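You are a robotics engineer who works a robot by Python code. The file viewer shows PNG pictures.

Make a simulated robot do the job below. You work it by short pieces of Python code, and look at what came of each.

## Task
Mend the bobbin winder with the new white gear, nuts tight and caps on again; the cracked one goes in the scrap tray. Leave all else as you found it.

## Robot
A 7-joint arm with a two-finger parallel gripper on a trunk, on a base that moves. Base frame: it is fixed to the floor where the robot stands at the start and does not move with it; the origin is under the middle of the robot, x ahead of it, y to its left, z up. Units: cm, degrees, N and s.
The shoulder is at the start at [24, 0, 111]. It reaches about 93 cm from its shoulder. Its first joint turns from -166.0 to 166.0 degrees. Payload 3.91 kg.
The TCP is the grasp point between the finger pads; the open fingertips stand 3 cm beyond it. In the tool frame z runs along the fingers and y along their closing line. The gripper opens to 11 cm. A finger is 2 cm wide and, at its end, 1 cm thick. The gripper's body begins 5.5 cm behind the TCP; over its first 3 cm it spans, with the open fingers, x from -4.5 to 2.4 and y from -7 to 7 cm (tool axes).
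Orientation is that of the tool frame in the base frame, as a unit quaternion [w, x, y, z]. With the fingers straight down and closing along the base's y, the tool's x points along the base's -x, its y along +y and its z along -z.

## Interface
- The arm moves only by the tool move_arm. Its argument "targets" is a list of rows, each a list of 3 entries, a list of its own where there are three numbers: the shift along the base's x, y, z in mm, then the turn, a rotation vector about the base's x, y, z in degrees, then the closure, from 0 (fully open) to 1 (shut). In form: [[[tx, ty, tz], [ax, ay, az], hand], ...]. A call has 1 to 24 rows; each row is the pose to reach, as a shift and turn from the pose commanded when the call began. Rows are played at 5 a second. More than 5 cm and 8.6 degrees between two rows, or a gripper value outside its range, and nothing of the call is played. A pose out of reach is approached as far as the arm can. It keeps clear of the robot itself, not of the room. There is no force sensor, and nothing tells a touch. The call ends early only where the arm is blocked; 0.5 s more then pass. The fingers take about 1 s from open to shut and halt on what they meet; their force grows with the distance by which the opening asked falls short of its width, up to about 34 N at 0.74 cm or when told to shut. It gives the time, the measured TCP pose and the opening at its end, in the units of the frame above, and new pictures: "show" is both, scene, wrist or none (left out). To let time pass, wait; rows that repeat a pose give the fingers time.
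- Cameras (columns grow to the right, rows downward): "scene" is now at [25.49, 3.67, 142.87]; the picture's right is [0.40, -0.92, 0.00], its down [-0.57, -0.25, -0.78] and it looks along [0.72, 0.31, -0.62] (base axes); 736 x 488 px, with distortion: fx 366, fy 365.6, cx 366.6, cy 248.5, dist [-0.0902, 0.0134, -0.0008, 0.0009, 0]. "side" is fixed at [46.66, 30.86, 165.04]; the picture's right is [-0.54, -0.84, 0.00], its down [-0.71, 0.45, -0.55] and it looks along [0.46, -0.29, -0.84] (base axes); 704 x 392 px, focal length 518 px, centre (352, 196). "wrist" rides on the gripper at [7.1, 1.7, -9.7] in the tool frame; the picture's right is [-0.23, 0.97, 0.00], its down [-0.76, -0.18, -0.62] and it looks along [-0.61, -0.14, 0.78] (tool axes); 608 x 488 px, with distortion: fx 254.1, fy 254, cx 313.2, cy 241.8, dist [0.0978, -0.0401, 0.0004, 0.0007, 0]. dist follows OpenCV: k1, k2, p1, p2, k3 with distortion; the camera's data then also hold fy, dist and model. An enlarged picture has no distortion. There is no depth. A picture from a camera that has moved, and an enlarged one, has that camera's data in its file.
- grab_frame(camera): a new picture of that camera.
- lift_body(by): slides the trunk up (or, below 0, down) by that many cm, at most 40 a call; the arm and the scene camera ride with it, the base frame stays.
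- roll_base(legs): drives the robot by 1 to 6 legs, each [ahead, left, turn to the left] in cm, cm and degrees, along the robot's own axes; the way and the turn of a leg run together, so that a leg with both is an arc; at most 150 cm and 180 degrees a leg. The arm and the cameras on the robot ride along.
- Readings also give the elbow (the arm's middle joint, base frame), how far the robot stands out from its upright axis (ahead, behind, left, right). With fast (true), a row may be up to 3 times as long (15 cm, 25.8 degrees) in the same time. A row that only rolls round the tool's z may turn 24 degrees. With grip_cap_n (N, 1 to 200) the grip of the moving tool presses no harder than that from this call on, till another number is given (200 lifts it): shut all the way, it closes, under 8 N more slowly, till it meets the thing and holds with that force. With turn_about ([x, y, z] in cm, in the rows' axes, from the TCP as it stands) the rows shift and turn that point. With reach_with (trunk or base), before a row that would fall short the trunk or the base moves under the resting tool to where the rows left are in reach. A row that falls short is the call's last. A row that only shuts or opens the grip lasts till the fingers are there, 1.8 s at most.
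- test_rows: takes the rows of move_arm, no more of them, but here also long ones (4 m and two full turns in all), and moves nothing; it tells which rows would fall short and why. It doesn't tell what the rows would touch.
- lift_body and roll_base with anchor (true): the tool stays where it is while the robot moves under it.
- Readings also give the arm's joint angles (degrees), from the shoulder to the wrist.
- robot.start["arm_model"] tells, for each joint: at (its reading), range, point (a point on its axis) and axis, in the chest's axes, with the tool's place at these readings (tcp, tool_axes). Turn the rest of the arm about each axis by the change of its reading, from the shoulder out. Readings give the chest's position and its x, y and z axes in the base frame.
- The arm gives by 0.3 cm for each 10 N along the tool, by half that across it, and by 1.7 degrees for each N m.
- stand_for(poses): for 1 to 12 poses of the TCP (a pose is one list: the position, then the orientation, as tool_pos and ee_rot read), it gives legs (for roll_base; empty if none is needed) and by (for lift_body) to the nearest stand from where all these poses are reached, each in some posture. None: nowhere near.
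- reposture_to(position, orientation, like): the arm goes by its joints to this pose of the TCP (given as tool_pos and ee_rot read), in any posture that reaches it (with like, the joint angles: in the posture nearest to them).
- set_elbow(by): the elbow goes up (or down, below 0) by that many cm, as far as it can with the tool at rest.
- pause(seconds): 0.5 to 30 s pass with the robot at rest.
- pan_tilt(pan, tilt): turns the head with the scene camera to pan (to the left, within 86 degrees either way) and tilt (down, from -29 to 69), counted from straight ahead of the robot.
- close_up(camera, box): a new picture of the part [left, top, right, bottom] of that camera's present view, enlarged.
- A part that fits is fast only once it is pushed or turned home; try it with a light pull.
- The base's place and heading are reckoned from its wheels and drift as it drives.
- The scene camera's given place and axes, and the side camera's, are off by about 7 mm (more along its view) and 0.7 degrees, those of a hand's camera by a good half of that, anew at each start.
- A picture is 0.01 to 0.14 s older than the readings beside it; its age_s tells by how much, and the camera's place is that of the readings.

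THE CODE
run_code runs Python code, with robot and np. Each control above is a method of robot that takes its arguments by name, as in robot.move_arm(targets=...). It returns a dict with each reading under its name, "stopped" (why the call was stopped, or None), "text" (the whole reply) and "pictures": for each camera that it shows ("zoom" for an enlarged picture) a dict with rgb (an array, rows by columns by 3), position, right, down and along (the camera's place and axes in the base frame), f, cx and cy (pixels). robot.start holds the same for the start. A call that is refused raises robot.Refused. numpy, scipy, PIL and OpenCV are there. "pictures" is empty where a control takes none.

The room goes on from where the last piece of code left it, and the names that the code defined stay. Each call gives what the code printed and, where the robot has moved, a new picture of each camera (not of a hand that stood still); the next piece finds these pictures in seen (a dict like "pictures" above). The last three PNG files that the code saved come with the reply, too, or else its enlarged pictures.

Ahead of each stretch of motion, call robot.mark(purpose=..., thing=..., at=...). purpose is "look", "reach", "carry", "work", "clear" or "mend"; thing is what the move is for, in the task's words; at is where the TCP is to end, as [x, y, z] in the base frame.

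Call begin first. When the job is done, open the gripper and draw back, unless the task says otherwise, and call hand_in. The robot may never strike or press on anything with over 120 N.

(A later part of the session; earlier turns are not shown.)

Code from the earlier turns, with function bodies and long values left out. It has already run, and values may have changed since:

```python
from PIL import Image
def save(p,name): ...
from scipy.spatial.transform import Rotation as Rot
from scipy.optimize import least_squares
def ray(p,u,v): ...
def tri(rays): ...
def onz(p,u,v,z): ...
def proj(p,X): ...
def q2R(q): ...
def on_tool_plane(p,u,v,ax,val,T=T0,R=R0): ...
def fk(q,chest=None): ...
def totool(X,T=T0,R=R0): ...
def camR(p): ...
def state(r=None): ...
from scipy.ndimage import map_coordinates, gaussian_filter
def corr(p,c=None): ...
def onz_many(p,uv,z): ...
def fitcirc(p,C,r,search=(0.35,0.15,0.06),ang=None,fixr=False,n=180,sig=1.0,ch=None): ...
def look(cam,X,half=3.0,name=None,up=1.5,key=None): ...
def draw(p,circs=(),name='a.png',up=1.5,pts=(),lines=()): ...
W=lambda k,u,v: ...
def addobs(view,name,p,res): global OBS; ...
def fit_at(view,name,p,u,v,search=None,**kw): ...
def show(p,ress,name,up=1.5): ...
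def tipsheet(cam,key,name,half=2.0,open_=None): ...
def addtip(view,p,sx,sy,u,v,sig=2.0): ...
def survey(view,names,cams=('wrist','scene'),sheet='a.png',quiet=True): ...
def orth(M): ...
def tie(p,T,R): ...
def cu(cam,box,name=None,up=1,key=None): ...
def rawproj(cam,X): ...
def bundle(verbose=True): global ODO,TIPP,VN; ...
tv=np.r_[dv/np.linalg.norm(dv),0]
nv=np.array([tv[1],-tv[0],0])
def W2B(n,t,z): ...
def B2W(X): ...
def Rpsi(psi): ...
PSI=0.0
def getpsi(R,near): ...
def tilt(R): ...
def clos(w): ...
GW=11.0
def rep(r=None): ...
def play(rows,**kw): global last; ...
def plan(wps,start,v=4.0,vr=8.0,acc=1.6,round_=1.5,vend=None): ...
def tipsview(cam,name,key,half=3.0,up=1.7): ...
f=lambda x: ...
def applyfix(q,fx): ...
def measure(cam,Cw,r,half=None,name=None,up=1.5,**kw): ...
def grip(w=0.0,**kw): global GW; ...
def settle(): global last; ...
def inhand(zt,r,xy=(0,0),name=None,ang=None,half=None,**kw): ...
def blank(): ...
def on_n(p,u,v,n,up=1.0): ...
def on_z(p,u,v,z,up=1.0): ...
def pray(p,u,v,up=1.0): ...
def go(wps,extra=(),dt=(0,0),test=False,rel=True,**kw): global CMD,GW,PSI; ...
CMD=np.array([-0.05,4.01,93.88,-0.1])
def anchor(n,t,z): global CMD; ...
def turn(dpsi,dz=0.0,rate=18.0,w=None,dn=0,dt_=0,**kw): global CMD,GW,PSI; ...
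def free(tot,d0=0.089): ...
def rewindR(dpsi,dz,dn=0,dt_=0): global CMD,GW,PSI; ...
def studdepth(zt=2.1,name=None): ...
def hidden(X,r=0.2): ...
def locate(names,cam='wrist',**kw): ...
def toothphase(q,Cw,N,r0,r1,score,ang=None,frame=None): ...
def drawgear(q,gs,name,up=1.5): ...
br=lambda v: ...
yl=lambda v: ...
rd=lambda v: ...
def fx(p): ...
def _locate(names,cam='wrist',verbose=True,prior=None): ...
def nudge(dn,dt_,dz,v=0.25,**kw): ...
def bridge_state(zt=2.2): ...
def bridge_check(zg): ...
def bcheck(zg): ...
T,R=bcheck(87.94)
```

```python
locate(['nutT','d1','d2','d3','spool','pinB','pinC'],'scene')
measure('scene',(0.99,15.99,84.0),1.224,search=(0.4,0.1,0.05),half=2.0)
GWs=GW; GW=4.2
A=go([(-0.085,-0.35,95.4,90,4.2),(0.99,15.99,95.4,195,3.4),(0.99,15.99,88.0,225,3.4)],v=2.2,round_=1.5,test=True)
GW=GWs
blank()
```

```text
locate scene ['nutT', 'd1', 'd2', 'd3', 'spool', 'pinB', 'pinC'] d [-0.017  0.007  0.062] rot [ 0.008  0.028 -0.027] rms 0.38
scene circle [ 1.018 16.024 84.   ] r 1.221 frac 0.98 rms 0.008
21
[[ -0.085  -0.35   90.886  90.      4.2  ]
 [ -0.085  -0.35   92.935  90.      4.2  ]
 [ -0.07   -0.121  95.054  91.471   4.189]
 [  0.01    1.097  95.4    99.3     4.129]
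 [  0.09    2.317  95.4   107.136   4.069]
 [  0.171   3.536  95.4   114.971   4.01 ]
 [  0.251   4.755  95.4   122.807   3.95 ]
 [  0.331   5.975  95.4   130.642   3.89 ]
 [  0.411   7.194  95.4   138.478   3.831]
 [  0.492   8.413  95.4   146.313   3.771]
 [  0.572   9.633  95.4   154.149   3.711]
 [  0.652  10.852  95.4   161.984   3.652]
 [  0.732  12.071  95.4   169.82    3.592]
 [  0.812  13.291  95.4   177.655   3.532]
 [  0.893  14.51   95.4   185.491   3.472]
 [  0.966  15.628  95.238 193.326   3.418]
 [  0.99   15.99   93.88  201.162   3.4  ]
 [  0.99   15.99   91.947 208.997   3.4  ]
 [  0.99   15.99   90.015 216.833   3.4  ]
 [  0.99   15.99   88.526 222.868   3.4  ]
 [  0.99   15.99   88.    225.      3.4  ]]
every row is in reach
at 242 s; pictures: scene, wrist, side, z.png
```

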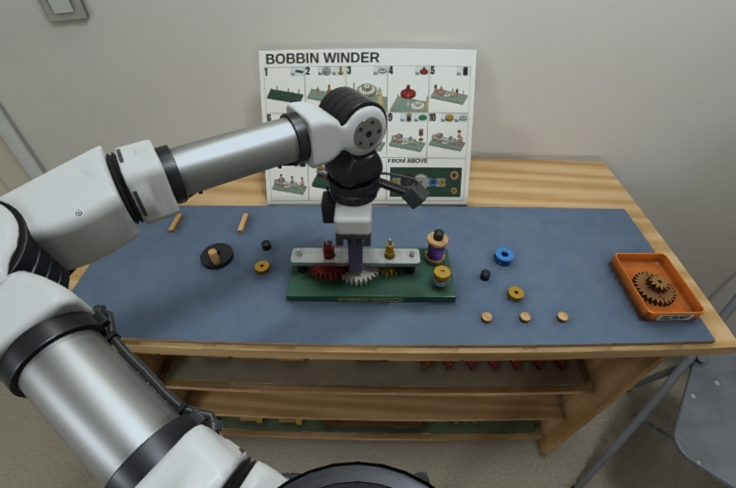

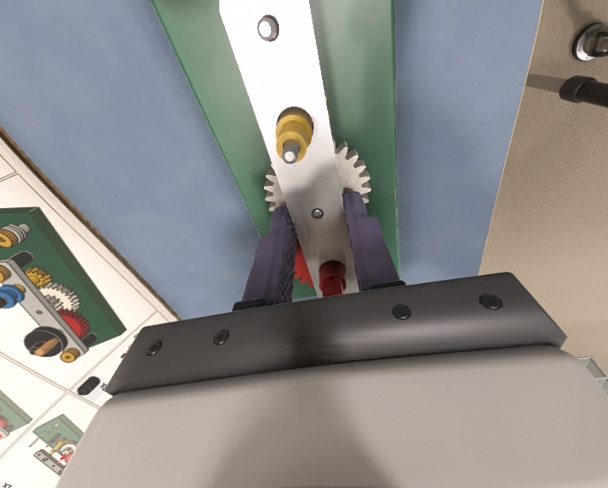

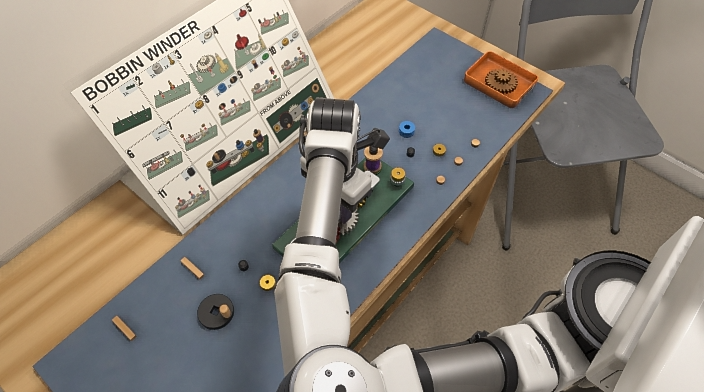

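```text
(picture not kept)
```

```python
robot.mark(purpose='clear',thing='bridge',at=[float(x) for x in W2B(-0.08,-0.35,95.6)])
grip(4.2)
robot.mark(purpose='reach',thing='left nut',at=[float(x) for x in W2B(1.0,16.0,86.08)])
go([(-0.085,-0.35,95.6,90,4.2),(1.0,16.0,95.6,197,3.4),(1.0,16.0,87.8,225,3.4)],v=2.4,vr=8.4,round_=1.5)
```

```text
t=243.2 W [-0.061 -0.359 90.05 ] psi 90.14 tilt [0.25 0.05] w 4.22 j [-63.7, 107.5, 83.4, 118.1, 71.7, 87.3, 35.6] trunk -51.5 
21 rows; t=247.9 W [ 0.948 16.042 87.68 ] psi 224.90 tilt [-0.19 -0.17] w 3.45 j [-78.6, 107.1, 89.9, 109.4, 73.6, 84.6, -74.4] trunk -51.5
at 248 s; pictures: scene, wrist, side
```

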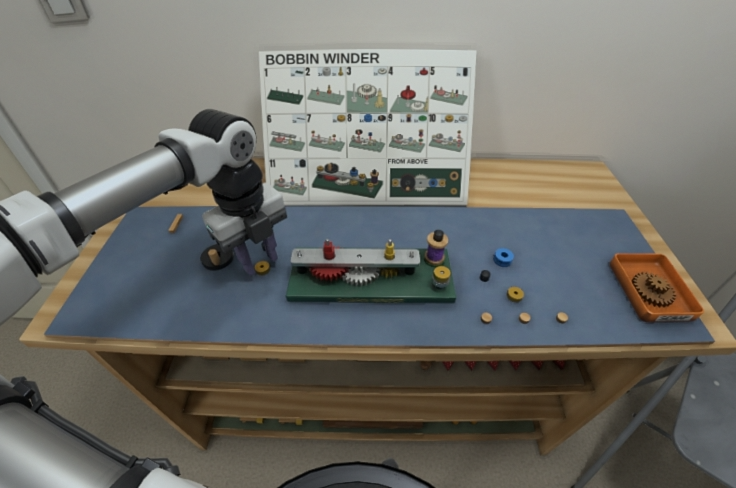

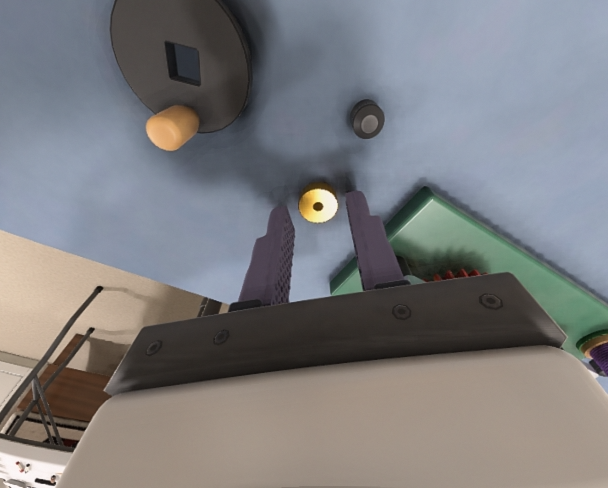

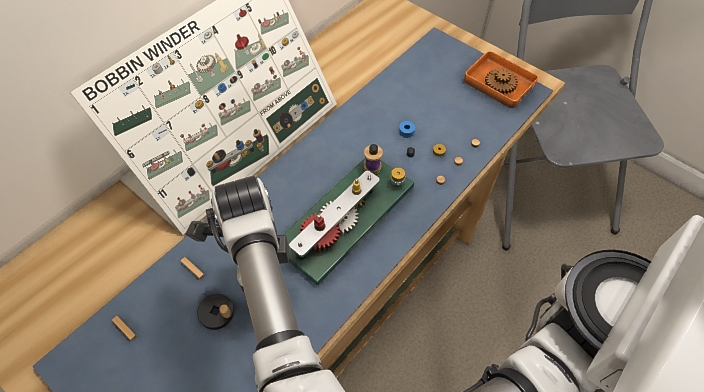

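```python
r=locate(['nutL_p','studL','capC_p','crank_p'])
h=inhand(87.8-84.0,1.224,search=(0.5,0.15,0.05),name='a.png',half=2.5)
locate(['nutT','d1','d2','d3','spool','pinB','pinC'],'scene')
for nm,t_,r_ in [('L',8.815,0.375),('M',-0.79,0.375),('R',-9.088,0.375)]: measure('scene',(0,t_,87.94),r_,search=(0.3,0.1,0.05),half=1.5)
look('scene',W2B(0,4,87),14,'c.png',1.5)
```

```text
locate wrist ['nutL_p', 'capC_p'] d [ 0.035 -0.08   0.004] rot [-0.001 -0.001 -0.001] rms 0.19
   tool seen at [ 0.983 15.962 87.684] psi 224.91 tilt [-0.14 -0.19] | cmd [  1.   16.   87.8 225. ]
in hand [-0.027 -0.037  3.8  ] r 1.239 frac 1.00 rms 0.003
locate scene ['nutT', 'd1', 'd2', 'd3', 'spool', 'pinB', 'pinC'] d [-0.022  0.012  0.069] rot [ 0.004  0.028 -0.025] rms 0.42
scene circle [-0.012  8.796 87.94 ] r 0.375 frac 0.79 rms 0.010
scene circle [-0.003 -0.813 87.94 ] r 0.371 frac 0.96 rms 0.007
scene circle [ 0.002 -9.134 87.94 ] r 0.378 frac 0.79 rms 0.010
at 248 s; pictures: a.png, c.png
```

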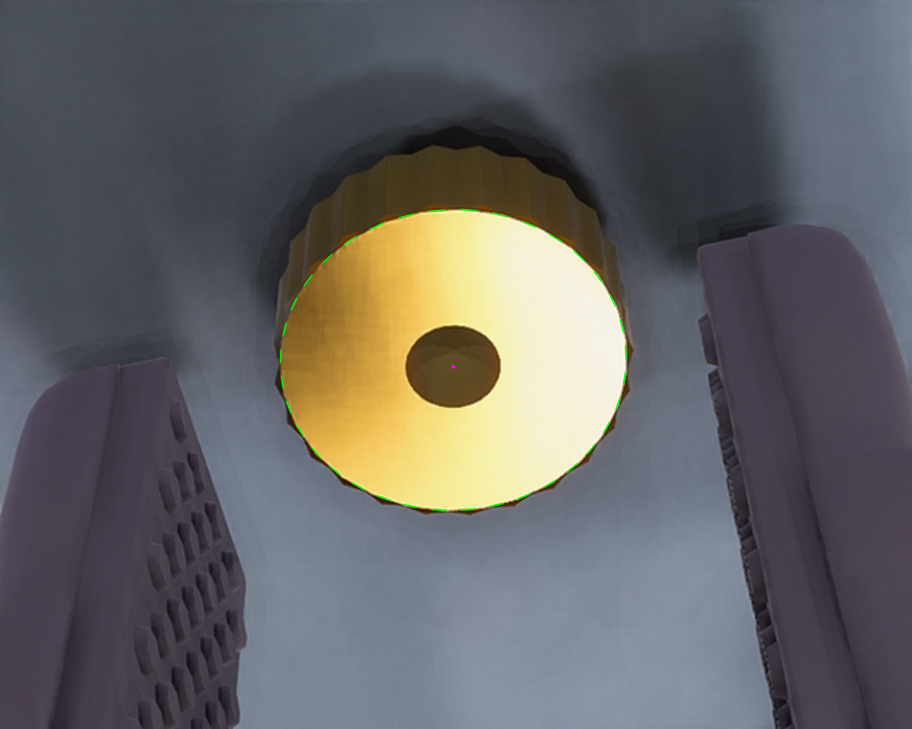

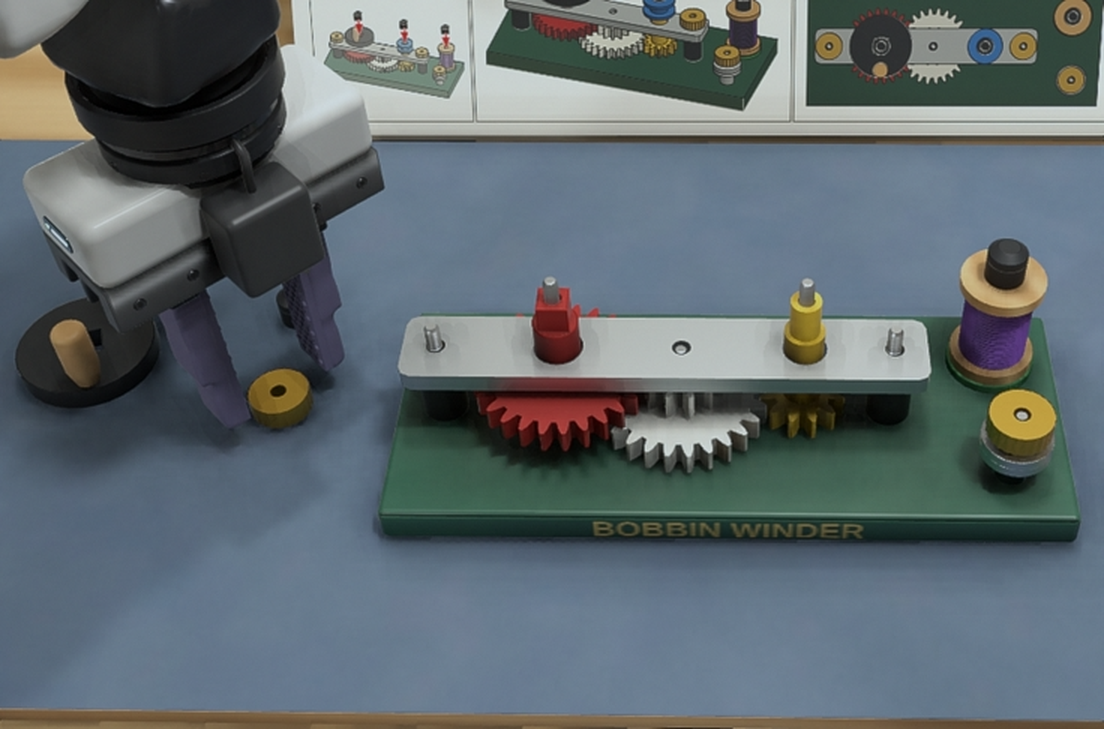

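```python
go([(1.005,16.025,86.18,225,3.0)],v=0.8)
grip(0)
```

```text
3 rows; t=249.1 W [ 1.115 16.044 86.1  ] psi 225.06 tilt [-0.19 -0.17] w 3.06 j [-78.2, 106.0, 91.5, 109.7, 75.1, 83.4, -74.7] trunk -51.5 
t=249.9 W [ 1.106 16.047 86.1  ] psi 225.06 tilt [-0.19 -0.17] w 2.18 j [-78.2, 106.0, 91.5, 109.7, 75.1, 83.4, -74.7] trunk -51.5
at 250 s; pictures: scene, wrist, side
```

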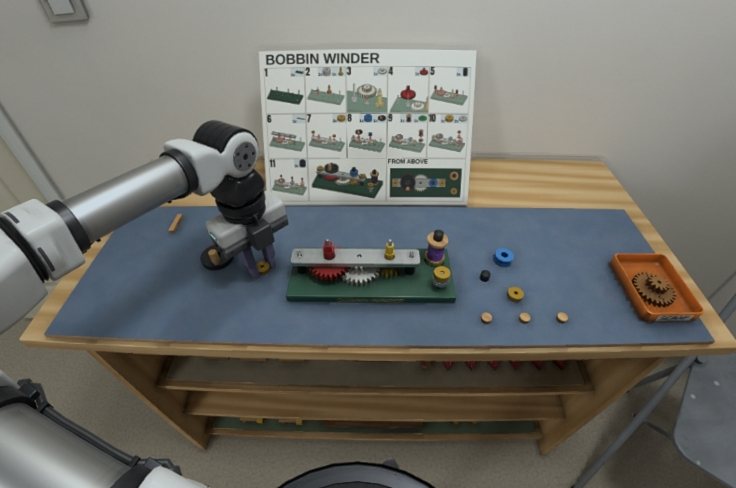

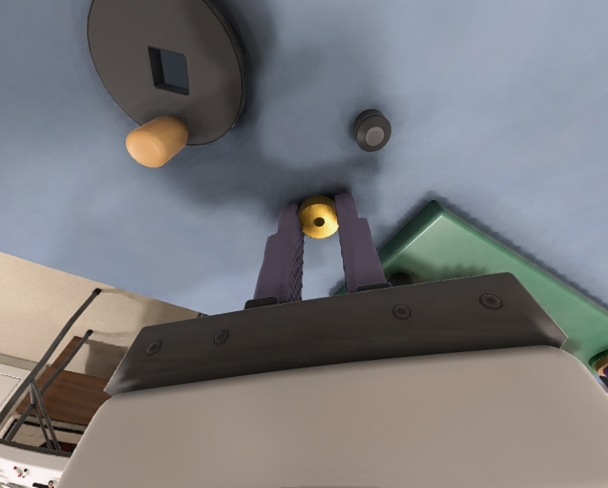

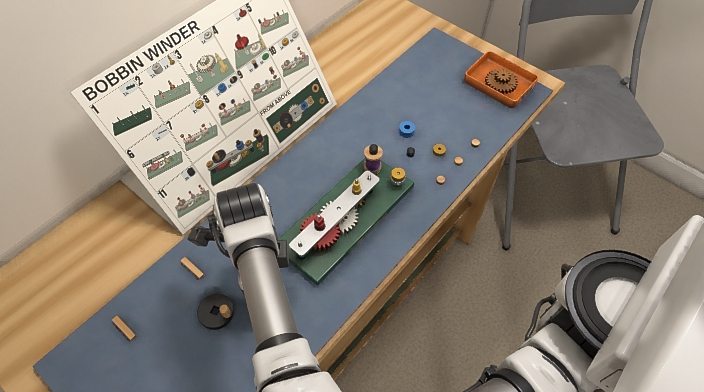

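```python
r=locate(['capC_p','crank_p'])
h=inhand(2.1,1.224,search=(0.4,0.15,0.05),name='a.png',half=2.5)
h=inhand(2.1,0.337,search=(0.3,0.06,0.04),half=2.0,ch=(1,1,0))
```

```text
locate wrist ['capC_p'] d [-0.018 -0.04   0.009] rot [-0.    -0.    -0.001] rms 0.22
   tool seen at [ 1.088 16.007 86.109] psi 225.00 tilt [-0.16 -0.14] | cmd [  1.005  16.025  86.18  225.   ]
in hand [-0.082 -0.006  2.1  ] r 1.225 frac 0.75 rms 0.009
in hand [-0.083 -0.003  2.1  ] r 0.337 frac 1.00 rms 0.002
at 250 s; pictures: a.png
```

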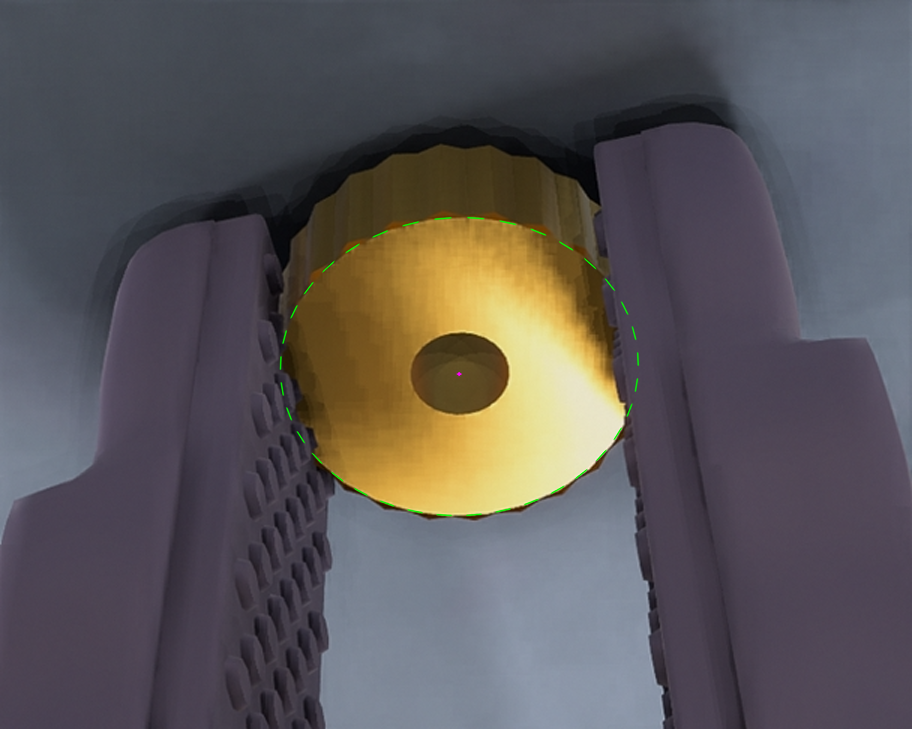

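```python
eN=np.array([-0.083,-0.003,2.1])
def toolxy(psi,e):
    """(n,t) offset of tool point e at heading psi"""
    T,R=state(); Rz=Rot.from_euler('z',psi-getpsi(R,PSI),degrees=True).as_matrix()
    x=(Rz@R)[:,0]; y=(Rz@R)[:,1]; d=e[0]*x+e[1]*y
    return np.array([d@nv,d@tv])
o=toolxy(298,eN); print(o)
tg=np.array([-0.012,8.815])-o
robot.mark(purpose='carry',thing='left nut',at=[float(x) for x in W2B(tg[0],tg[1],91.7)])
go([(1.0,16.0,89.5,232,0),(0.75,14.2,96.3,262,0),(tg[0],tg[1],96.3,292,0),(tg[0],tg[1],95.4,298,0)],v=2.2,vr=8.4,round_=1.5)
```

```text
[ 0.036 -0.075]
11 rows; t=252.6 W [ 0.074  8.916 95.23 ] psi 297.93 tilt [-0.27  0.22] w 2.17 j [-74.8, 112.5, 80.4, 111.9, 65.6, 90.2, -156.3] trunk -51.5
at 253 s; pictures: scene, wrist, side
```

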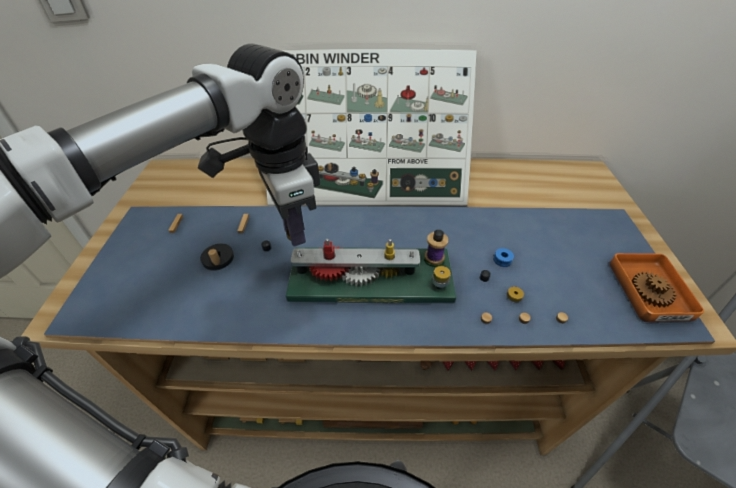

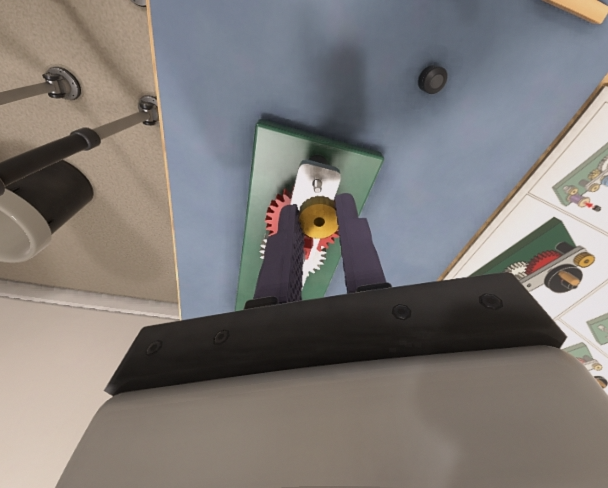

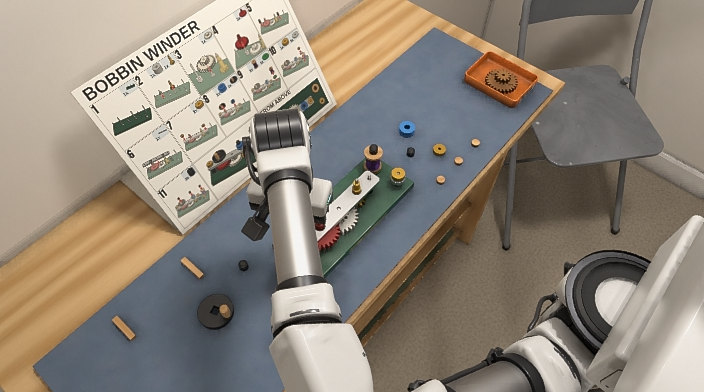

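```python
T,R=locate(['studL','pinC','capC_p','crank_p','mid'])
h=inhand(2.1,0.337,search=(0.3,0.06,0.04),half=2.0,ch=(1,1,0))
print('nut hole',B2W(T+R@h['tool']),'bottom',B2W(T+R@(h['tool']+[0,0,1.2])))
m=measure('wrist',(-0.012,8.815,89.035),0.199,search=(0.15,0.06,0.03),half=2.5,name='a.png')
look('scene',W2B(0,8,90),7,'c.png',1.5)
```

```text
locate wrist ['studL', 'capC_p'] d [-0.038 -0.069 -0.076] rot [-0.007 -0.004 -0.012] rms 0.37
   tool seen at [ 0.036  8.847 95.154] psi 297.87 tilt [-0.22  0.25] | cmd [ -0.048   8.89   95.4   298.   ]
in hand [-0.084 -0.003  2.1  ] r 0.337 frac 1.00 rms 0.002
nut hole [ 0.065  8.78  93.053] bottom [ 0.06   8.785 91.854]
wrist circle [-0.004  8.792 89.035] r 0.207 frac 0.91 rms 0.010 in tool [-0.065 -0.053  6.119]
at 253 s; pictures: a.png, c.png
```

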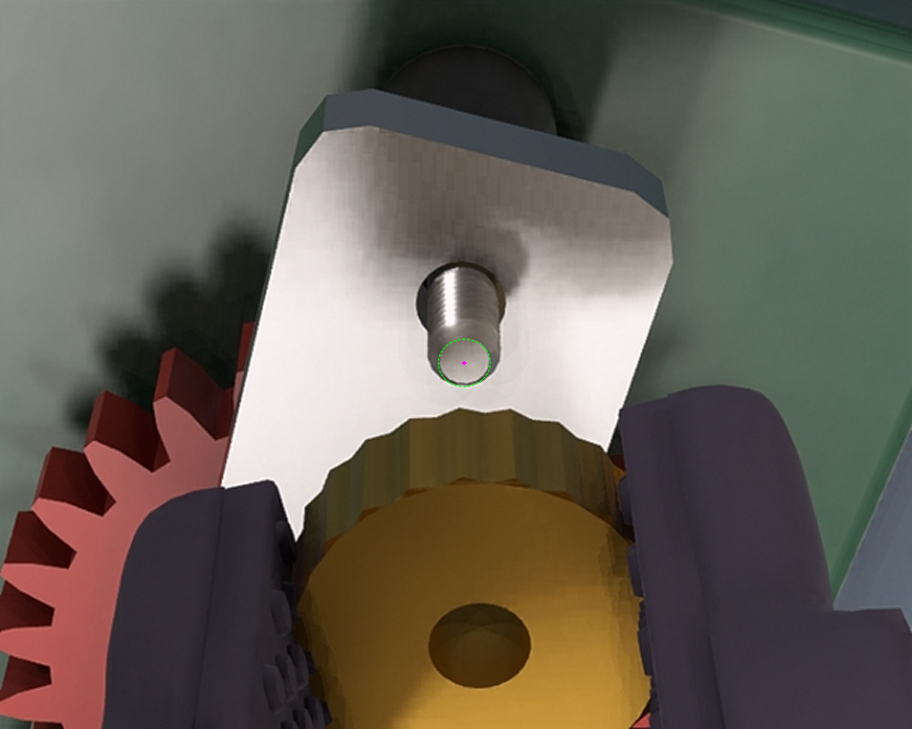

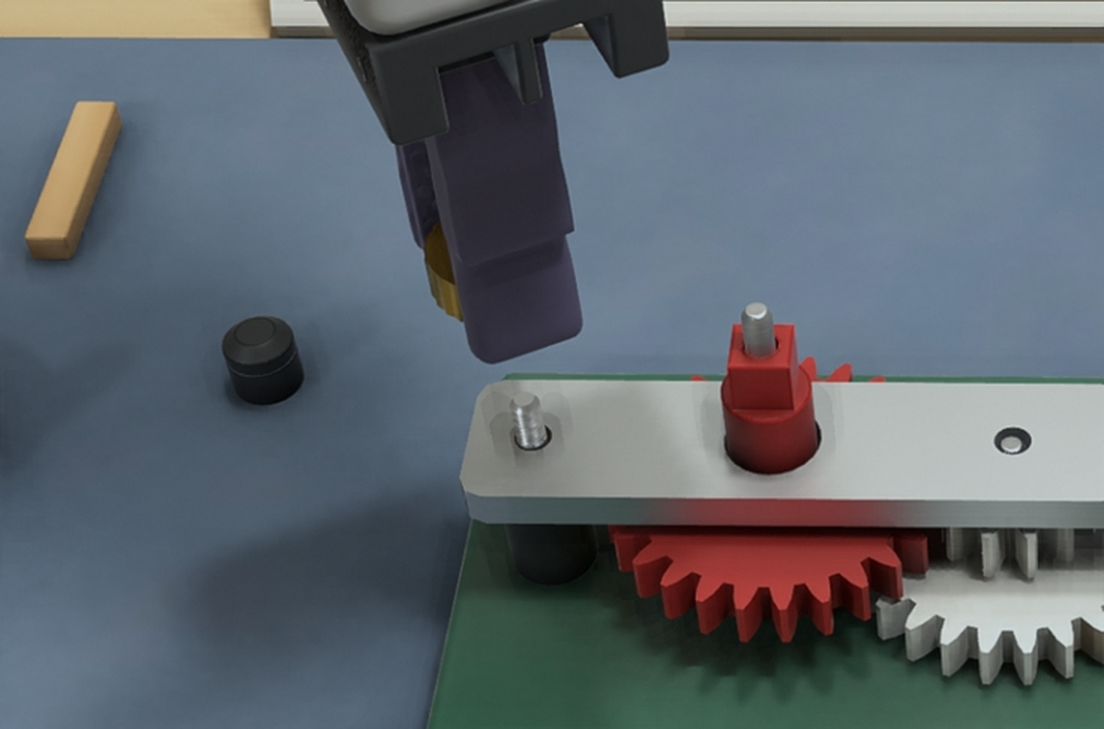

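```python
import cv2
def rect(q,c,half,res=0.02):
    g=np.arange(-half,half+1e-6,res); N,Tt=np.meshgrid(g,g,indexing='ij')
    P=W2B(*c)+N[...,None]*nv+Tt[...,None]*tv
    uv=proj(q,P.reshape(-1,3)).reshape(len(g),len(g),2).astype(np.float32)
    im=cv2.remap(q['rgb'].astype(np.float32),uv[...,0],uv[...,1],cv2.INTER_LINEAR,borderMode=cv2.BORDER_REPLICATE)
    im=np.log(im+12); s=0.035/res
    gm=np.sqrt(sum(gaussian_filter(im[...,k],s,order=o)**2 for k in range(3) for o in[(0,1),(1,0)]))
    return gm.astype(np.float32),im
def snap(pts,half=0.6):
    ref=[]
    for c in pts:
        q=fx(look('wrist',W2B(*c),2.0)); ref.append((c,half,rect(q,c,half)[0]))
    return ref
def relocate(ref,m=0.5,name=None):
    obs=[]; ims=[]
    for c,half,tp in ref:
        p=look('wrist',W2B(*c),2.0)
        if p is None: continue
        q=corr(p); g,im=rect(q,c,half+m); cc=cv2.matchTemplate(g,tp,cv2.TM_CCOEFF_NORMED); i,j=np.unravel_index(cc.argmax(),cc.shape)
        ims.append(np.hstack([np.pad(tp,(g.shape[0]-tp.shape[0])//2)/tp.max(),g/g.max()]))
        if not(0<i<cc.shape[0]-1 and 0<j<cc.shape[1]-1) or cc[i,j]<0.6: print('lost',c,cc[i,j]); continue
        sp=lambda a,b,d:0.5*(a-d)/(a-2*b+d)
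        dn=(i+sp(*cc[i-1:i+2,j]))*0.02-m; dt_=(j+sp(*cc[i,j-1:j+2]))*0.02-m
        obs.append((W2B(*c),W2B(c[0]+dn,c[1]+dt_,c[2])-q['position'],q,cc[i,j]))
    def f(x):
        out=[]
        for X,ray,q,_ in obs:
            o=q['position']+x; out+=list(((o+ray*(X[2]-o[2])/ray[2])-X)[:2]/0.015)
        return np.r_[out,x/0.12]
    s=least_squares(f,np.zeros(3)); T=obs[0][2]['T']+s.x; R=obs[0][2]['R']
    print('relocate cc',np.round([o[3] for o in obs],2),'rms %.2f'%np.sqrt(np.mean(s.fun[:-3]**2)),'tool',B2W(T),'cmd',CMD)
    if name: Image.fromarray((np.vstack(ims)*255).astype(np.uint8)).save(name)
    return T,R
p=look('wrist',W2B(0,10,86.5),6.5,'a.png',1.5); qa=fx(p)
p=look('wrist',W2B(0,8.815,89.035),2.5); q=fx(p)
for uv in [(352,128),(645,182)]: print(on_z(p,*uv,87.94,1.5))
```

```text
[-1.231 10.014 87.94 ]
[ 1.161 10.177 87.94 ]
at 253 s; pictures: a.png
```

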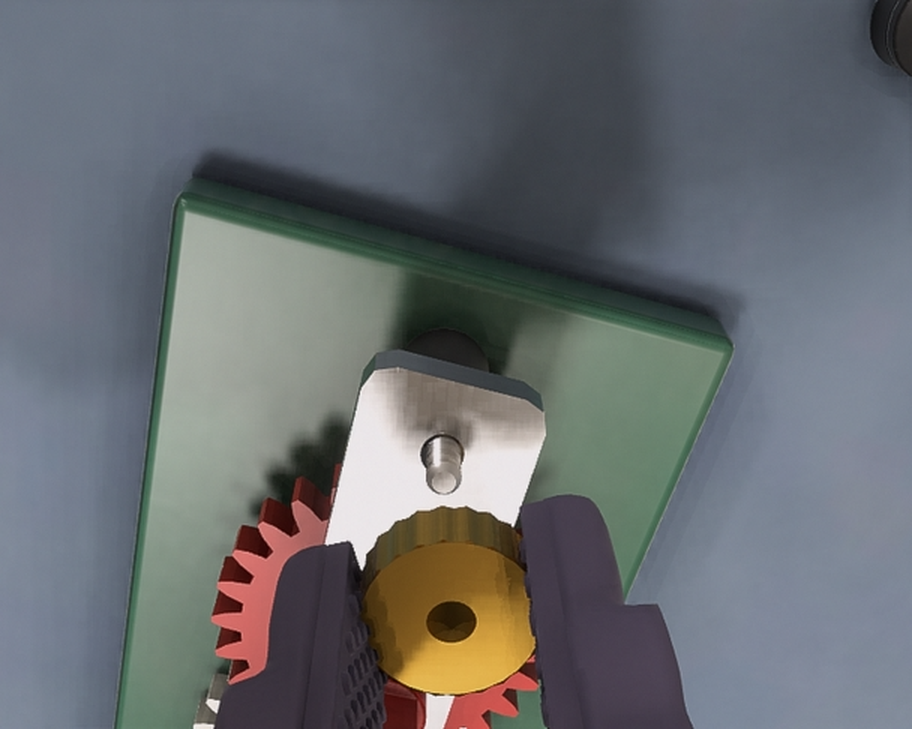

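```python
p=look('wrist',W2B(0,10,86.5),6.5)
c1=on_z(p,181,200,84.0,1.5); c2=on_z(p,730,347,84.0,1.5); print(c1,c2)
refL=snap([(-1.3,10.15,87.94),(1.25,10.15,87.94),tuple(c1),tuple(c2)],0.55)
T,R=relocate(refL)
nudge(-0.07,0.02,-2.55,v=0.9)
```

```text
[-5.375 10.595 84.   ] [ 5.353 10.608 84.   ]
relocate cc [1.   0.99 0.99 0.99] rms 0.18 tool [ 0.037  8.851 95.166] cmd [ -0.048   8.89   95.4   298.   ]
4 rows; t=253.6 W [ 0.074  8.916 92.97 ] psi 297.93 tilt [-0.27  0.22] w 2.17 j [-74.6, 111.2, 82.9, 113.5, 67.8, 88.0, -156.9] trunk -51.5
at 254 s; pictures: scene, wrist, side, 1890_zoom.png, 1892_zoom.png, 1894_zoom.png
```

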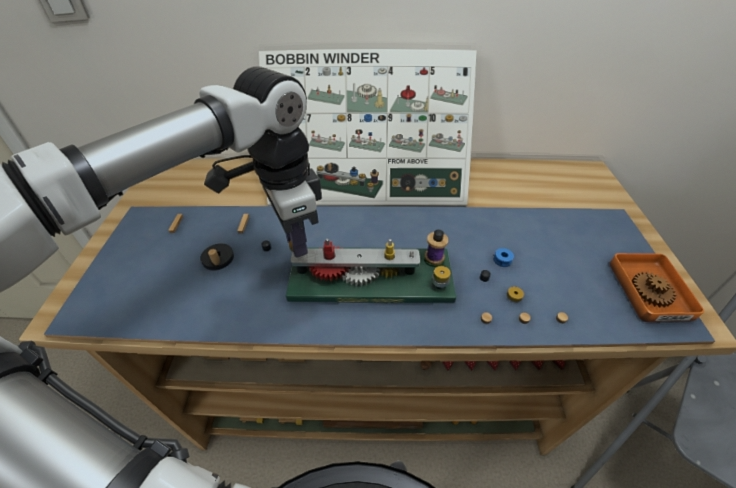

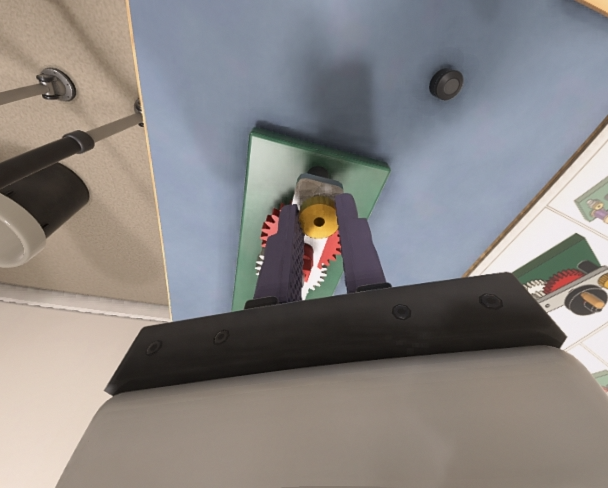

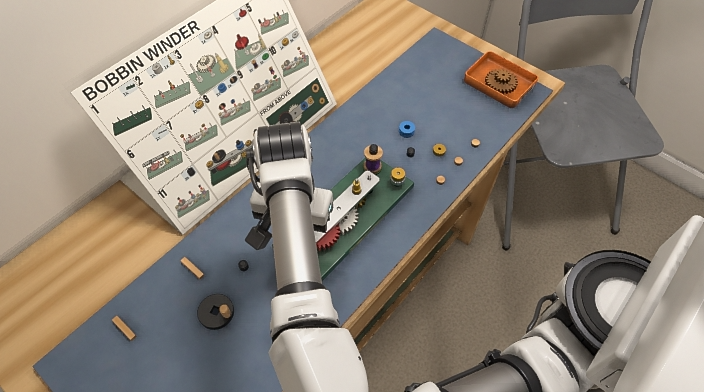

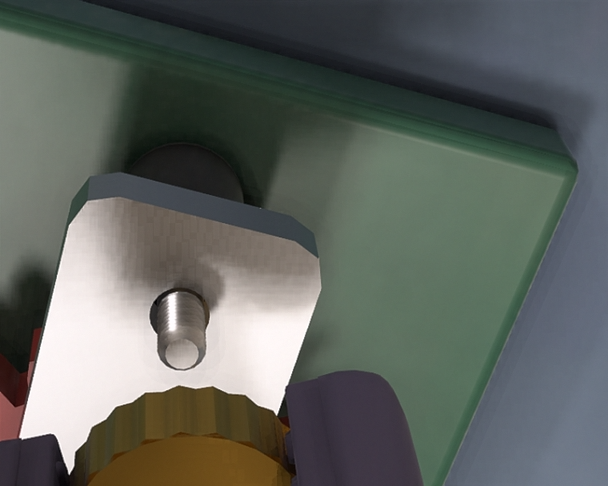

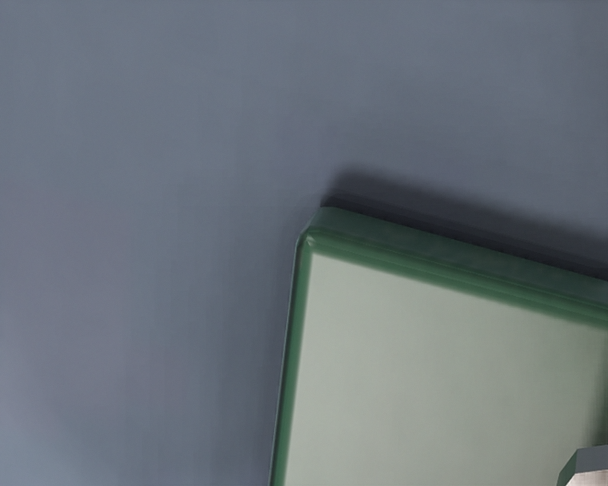

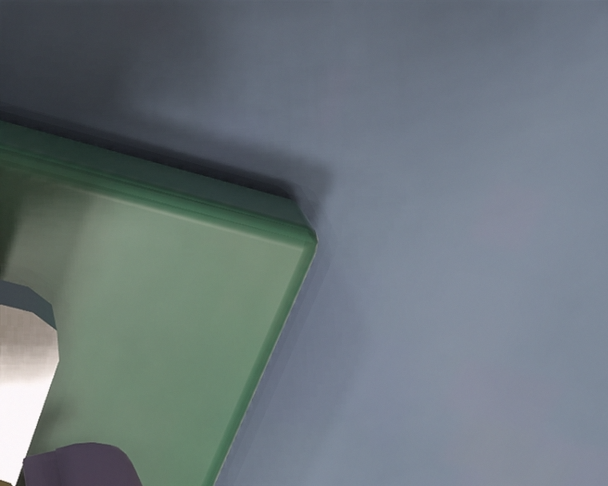

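```python
T,R=relocate(refL,name='b.png')
print('nut bottom',B2W(T+R@(eN+[0,0,1.2])))
look('wrist',W2B(0,9.5,88.5),4,'a.png',1.5)
```

```text
relocate cc [0.77 0.8  0.98 0.96] rms 1.02 tool [ 0.046  8.837 92.722] cmd [ -0.118   8.91   92.85  298.   ]
nut bottom [ 0.067  8.775 89.422]
at 254 s; pictures: b.png, a.png
```

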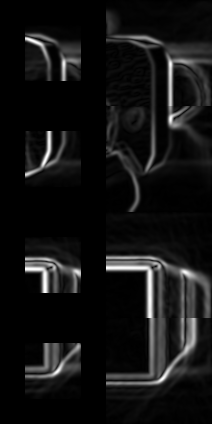

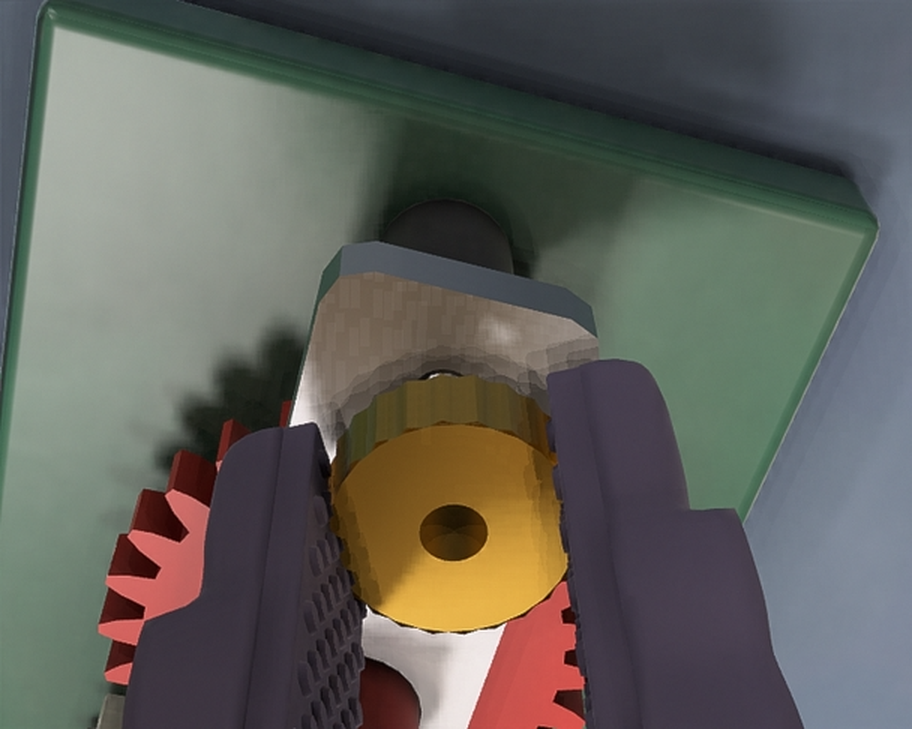

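```python
go([(CMD[0]-0.07,CMD[1]+0.03,92.6,298,0),(CMD[0]-0.07,CMD[1]+0.03,91.68,298,0)],v=0.22)
```

```text
6 rows; t=255.1 W [-0.115  8.982 91.79 ] psi 297.67 tilt [-0.07 -0.09] w 2.18 j [-74.8, 110.4, 84.0, 114.5, 68.9, 86.8, -157.1] trunk -51.5
at 255 s; pictures: scene, wrist, side
```

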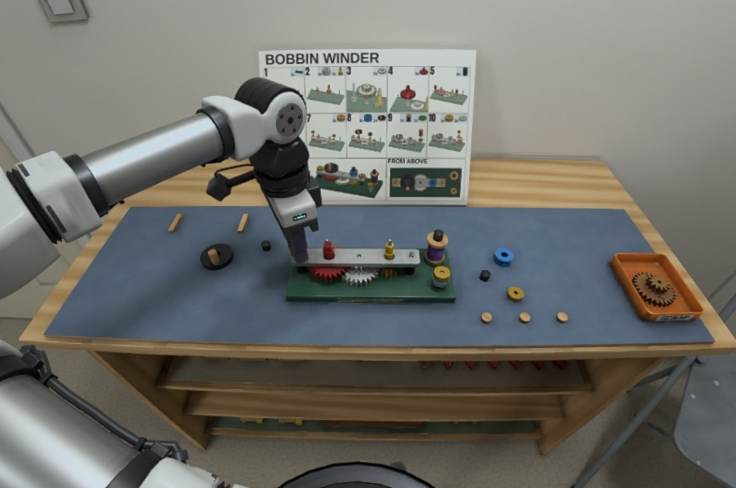

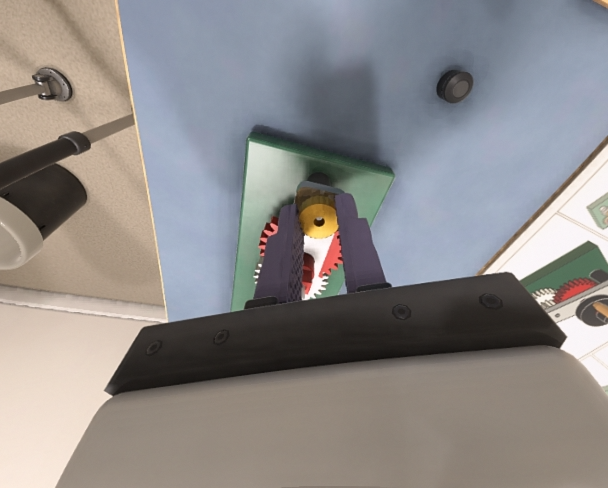

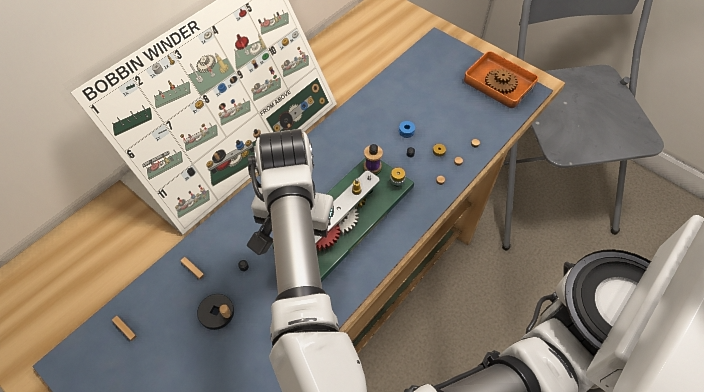

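```python
T,R=relocate(refL)
print('nut top',B2W(T+R@eN))
h,dep=studdepth(name='a.png')
```

```text
relocate cc [0.66 0.77 0.96 0.93] rms 10.49 tool [-0.109  8.694 91.337] cmd [ -0.188   8.94   91.68  298.   ]
nut top [-0.075  8.617 89.237]
in hand [-0.081 -0.003  2.1  ] r 0.337 frac 0.98 rms 0.004
stud top below nut top 0.500 (edge 52.9)
at 255 s; pictures: a.png
```

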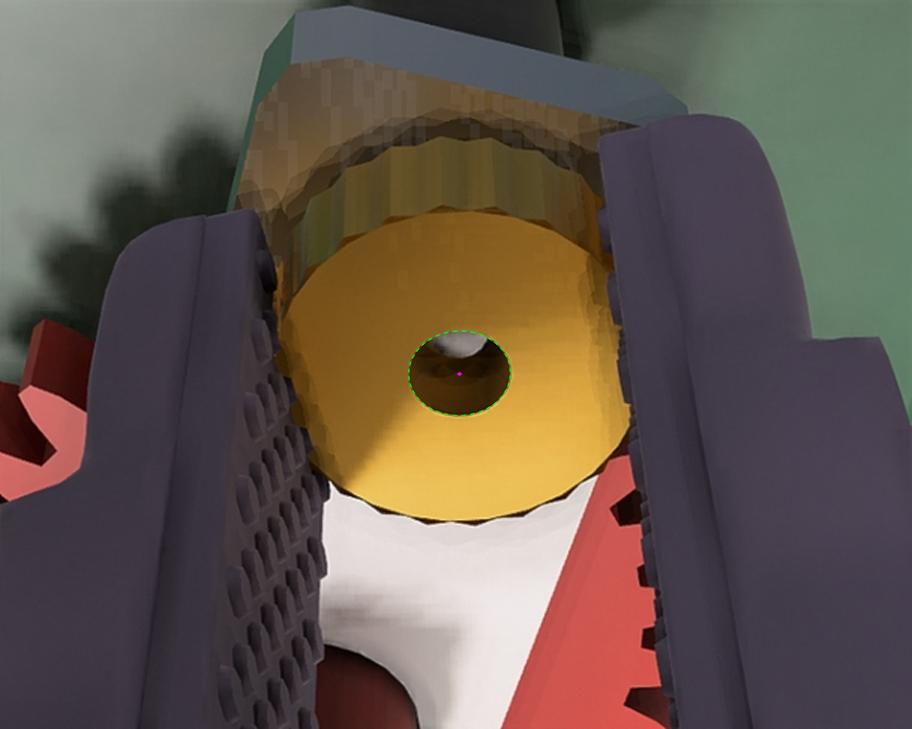

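```python
def turnc(dpsi,dz=0.0,e=(0,0),rate=20.0,w=None,dn=0,dt_=0,**kw):
    global CMD,PSI,GW
    w=GW if w is None else w
    n=int(np.ceil(abs(dpsi)/rate))+1
    v=np.ones(n); v[0]=0.5; v[-1]=0.5; s=np.cumsum(v)/v.sum()
    o0=toolxy(CMD[3],e); o0=np.array(o0); rows=[]
    for k in s:
        a=np.radians(dpsi*k); o=np.array([[np.cos(a),-np.sin(a)],[np.sin(a),np.cos(a)]])@o0; d=o0-o+np.array([dn,dt_])*k
        rows.append([list((d[0]*nv+d[1]*tv+np.array([0,0,dz*k]))*10),[0,0,dpsi*k],clos(w)])
    play(rows,**kw); CMD=CMD+[d[0],d[1],dz,dpsi]; PSI=CMD[3]; GW=w; print(n,'rows',end='; '); rep()
print(np.cross(nv,tv))
robot.mark(purpose='work',thing='left nut',at=[float(x) for x in W2B(-0.012,8.815,91.22)])
turnc(-315,-0.16,e=eN,rate=20,dn=0.05,dt_=-0.02)
```

```text
[ 0. -0.  1.]
17 rows; t=258.9 W [-0.098  8.831 91.71 ] psi -17.22 tilt [ 0.08 -0.14] w 2.17 j [-72.6, 97.7, 76.5, 114.6, 77.2, 98.8, 153.9] trunk -51.5
at 259 s; pictures: scene, wrist, side
```

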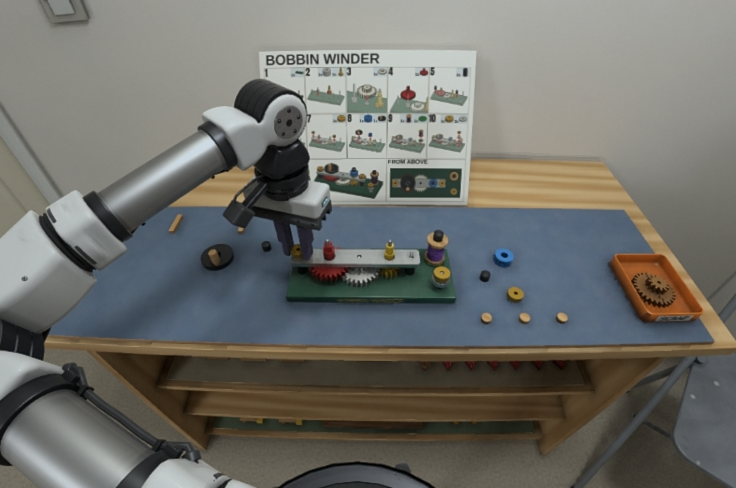

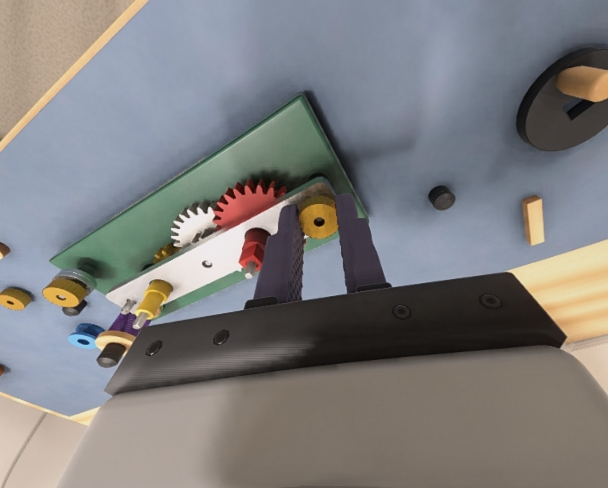

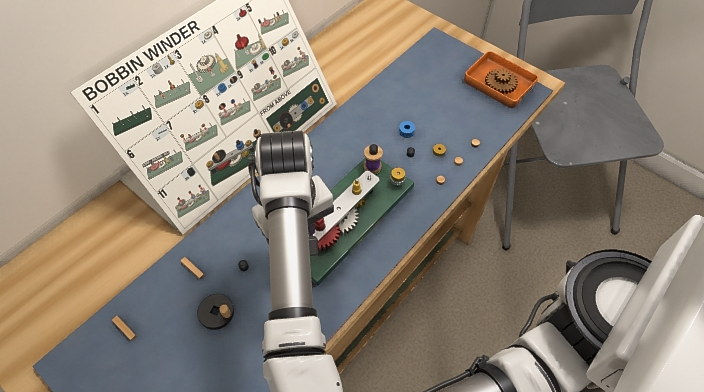

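```python
h,dep=studdepth(name='a.png'); print(CMD)
r=locate(['pinC','mid','capC_p','pinB'])
```

```text
in hand [-0.081 -0.004  2.1  ] r 0.337 frac 1.00 rms 0.002
stud top below nut top 0.405 (edge 62.4)
[ -0.18    8.872  91.52  -17.   ]
   drop pinC 9.4
locate wrist ['mid', 'capC_p'] d [ 0.059  0.027 -0.239] rot [-0.01   0.007  0.016] rms 0.51
   tool seen at [-0.038  8.858 91.471] psi -17.21 tilt [ 0.04 -0.17] | cmd [ -0.18    8.872  91.52  -17.   ]
at 259 s; pictures: a.png
```

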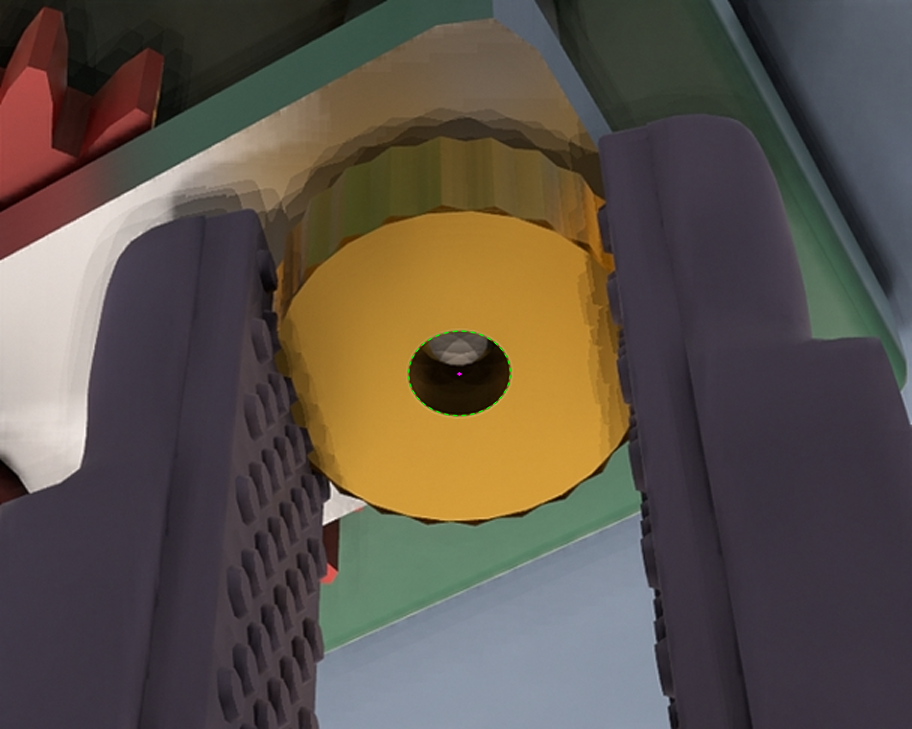

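```python
grip(3.1)
turn(315,0.0,rate=23.5,dn=0.12,dt_=-0.04)
```

```text
t=259.7 W [-0.13   8.966 91.43 ] psi -17.22 tilt [ 0.08 -0.14] w 3.08 j [-72.6, 97.6, 76.6, 114.7, 77.3, 98.7, 154.0] trunk -51.5 
15 rows; t=263.1 W [-0.134  8.883 91.46 ] psi 298.29 tilt [0.16 0.02] w 3.08 j [-74.7, 110.0, 83.9, 114.5, 69.5, 87.1, -157.9] trunk -51.5
at 263 s; pictures: scene, wrist, side
```

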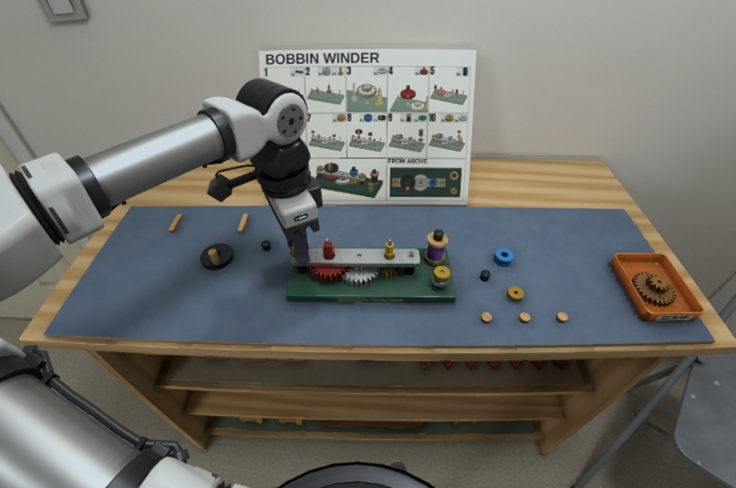

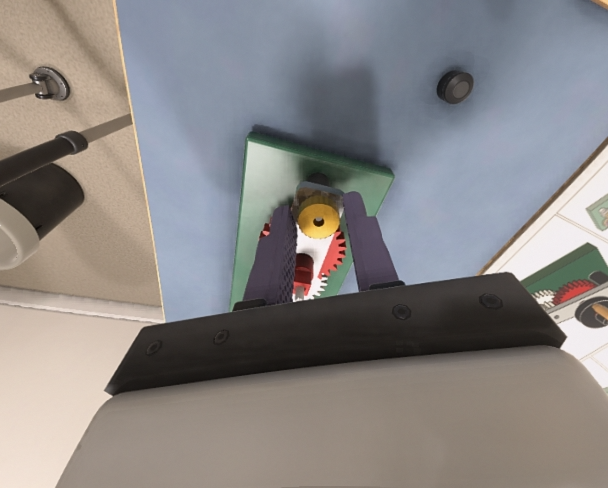

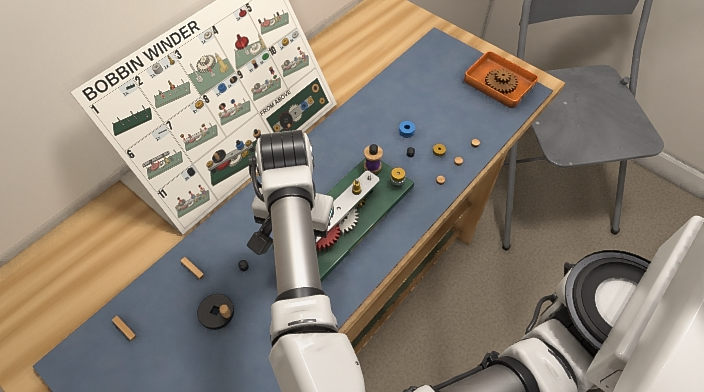

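```python
def nutpos(zt=2.1,name='a.png'):
    h=inhand(zt,1.224,search=(0.4,0.15,0.05),half=2.5,name=name)
    c=np.array([7.1,1.7,-9.7]); k=1.225/h['r']; e=c+(h['tool']-c)*k
    print('nut by size',e,'-> offset n,t',toolxy(CMD[3],e),' at fixed z',toolxy(CMD[3],h['tool'])); return e
e=nutpos(); print(CMD)
r=locate(['capC_p'])
```

```text
in hand [-0.089 -0.041  2.1  ] r 1.245 frac 0.94 rms 0.010
nut by size [ 0.028 -0.012  1.907] -> offset n,t [-0.024  0.019]  at fixed z [ 0.006 -0.098]
[ -0.06    8.832  91.52  298.   ]
locate wrist ['capC_p'] d [ 0.104 -0.098  0.051] rot [-0.    -0.006 -0.007] rms 0.31
   tool seen at [-0.03   8.786 91.511] psi 298.21 tilt [0.11 0.11] | cmd [ -0.06    8.832  91.52  298.   ]
at 263 s; pictures: a.png
```

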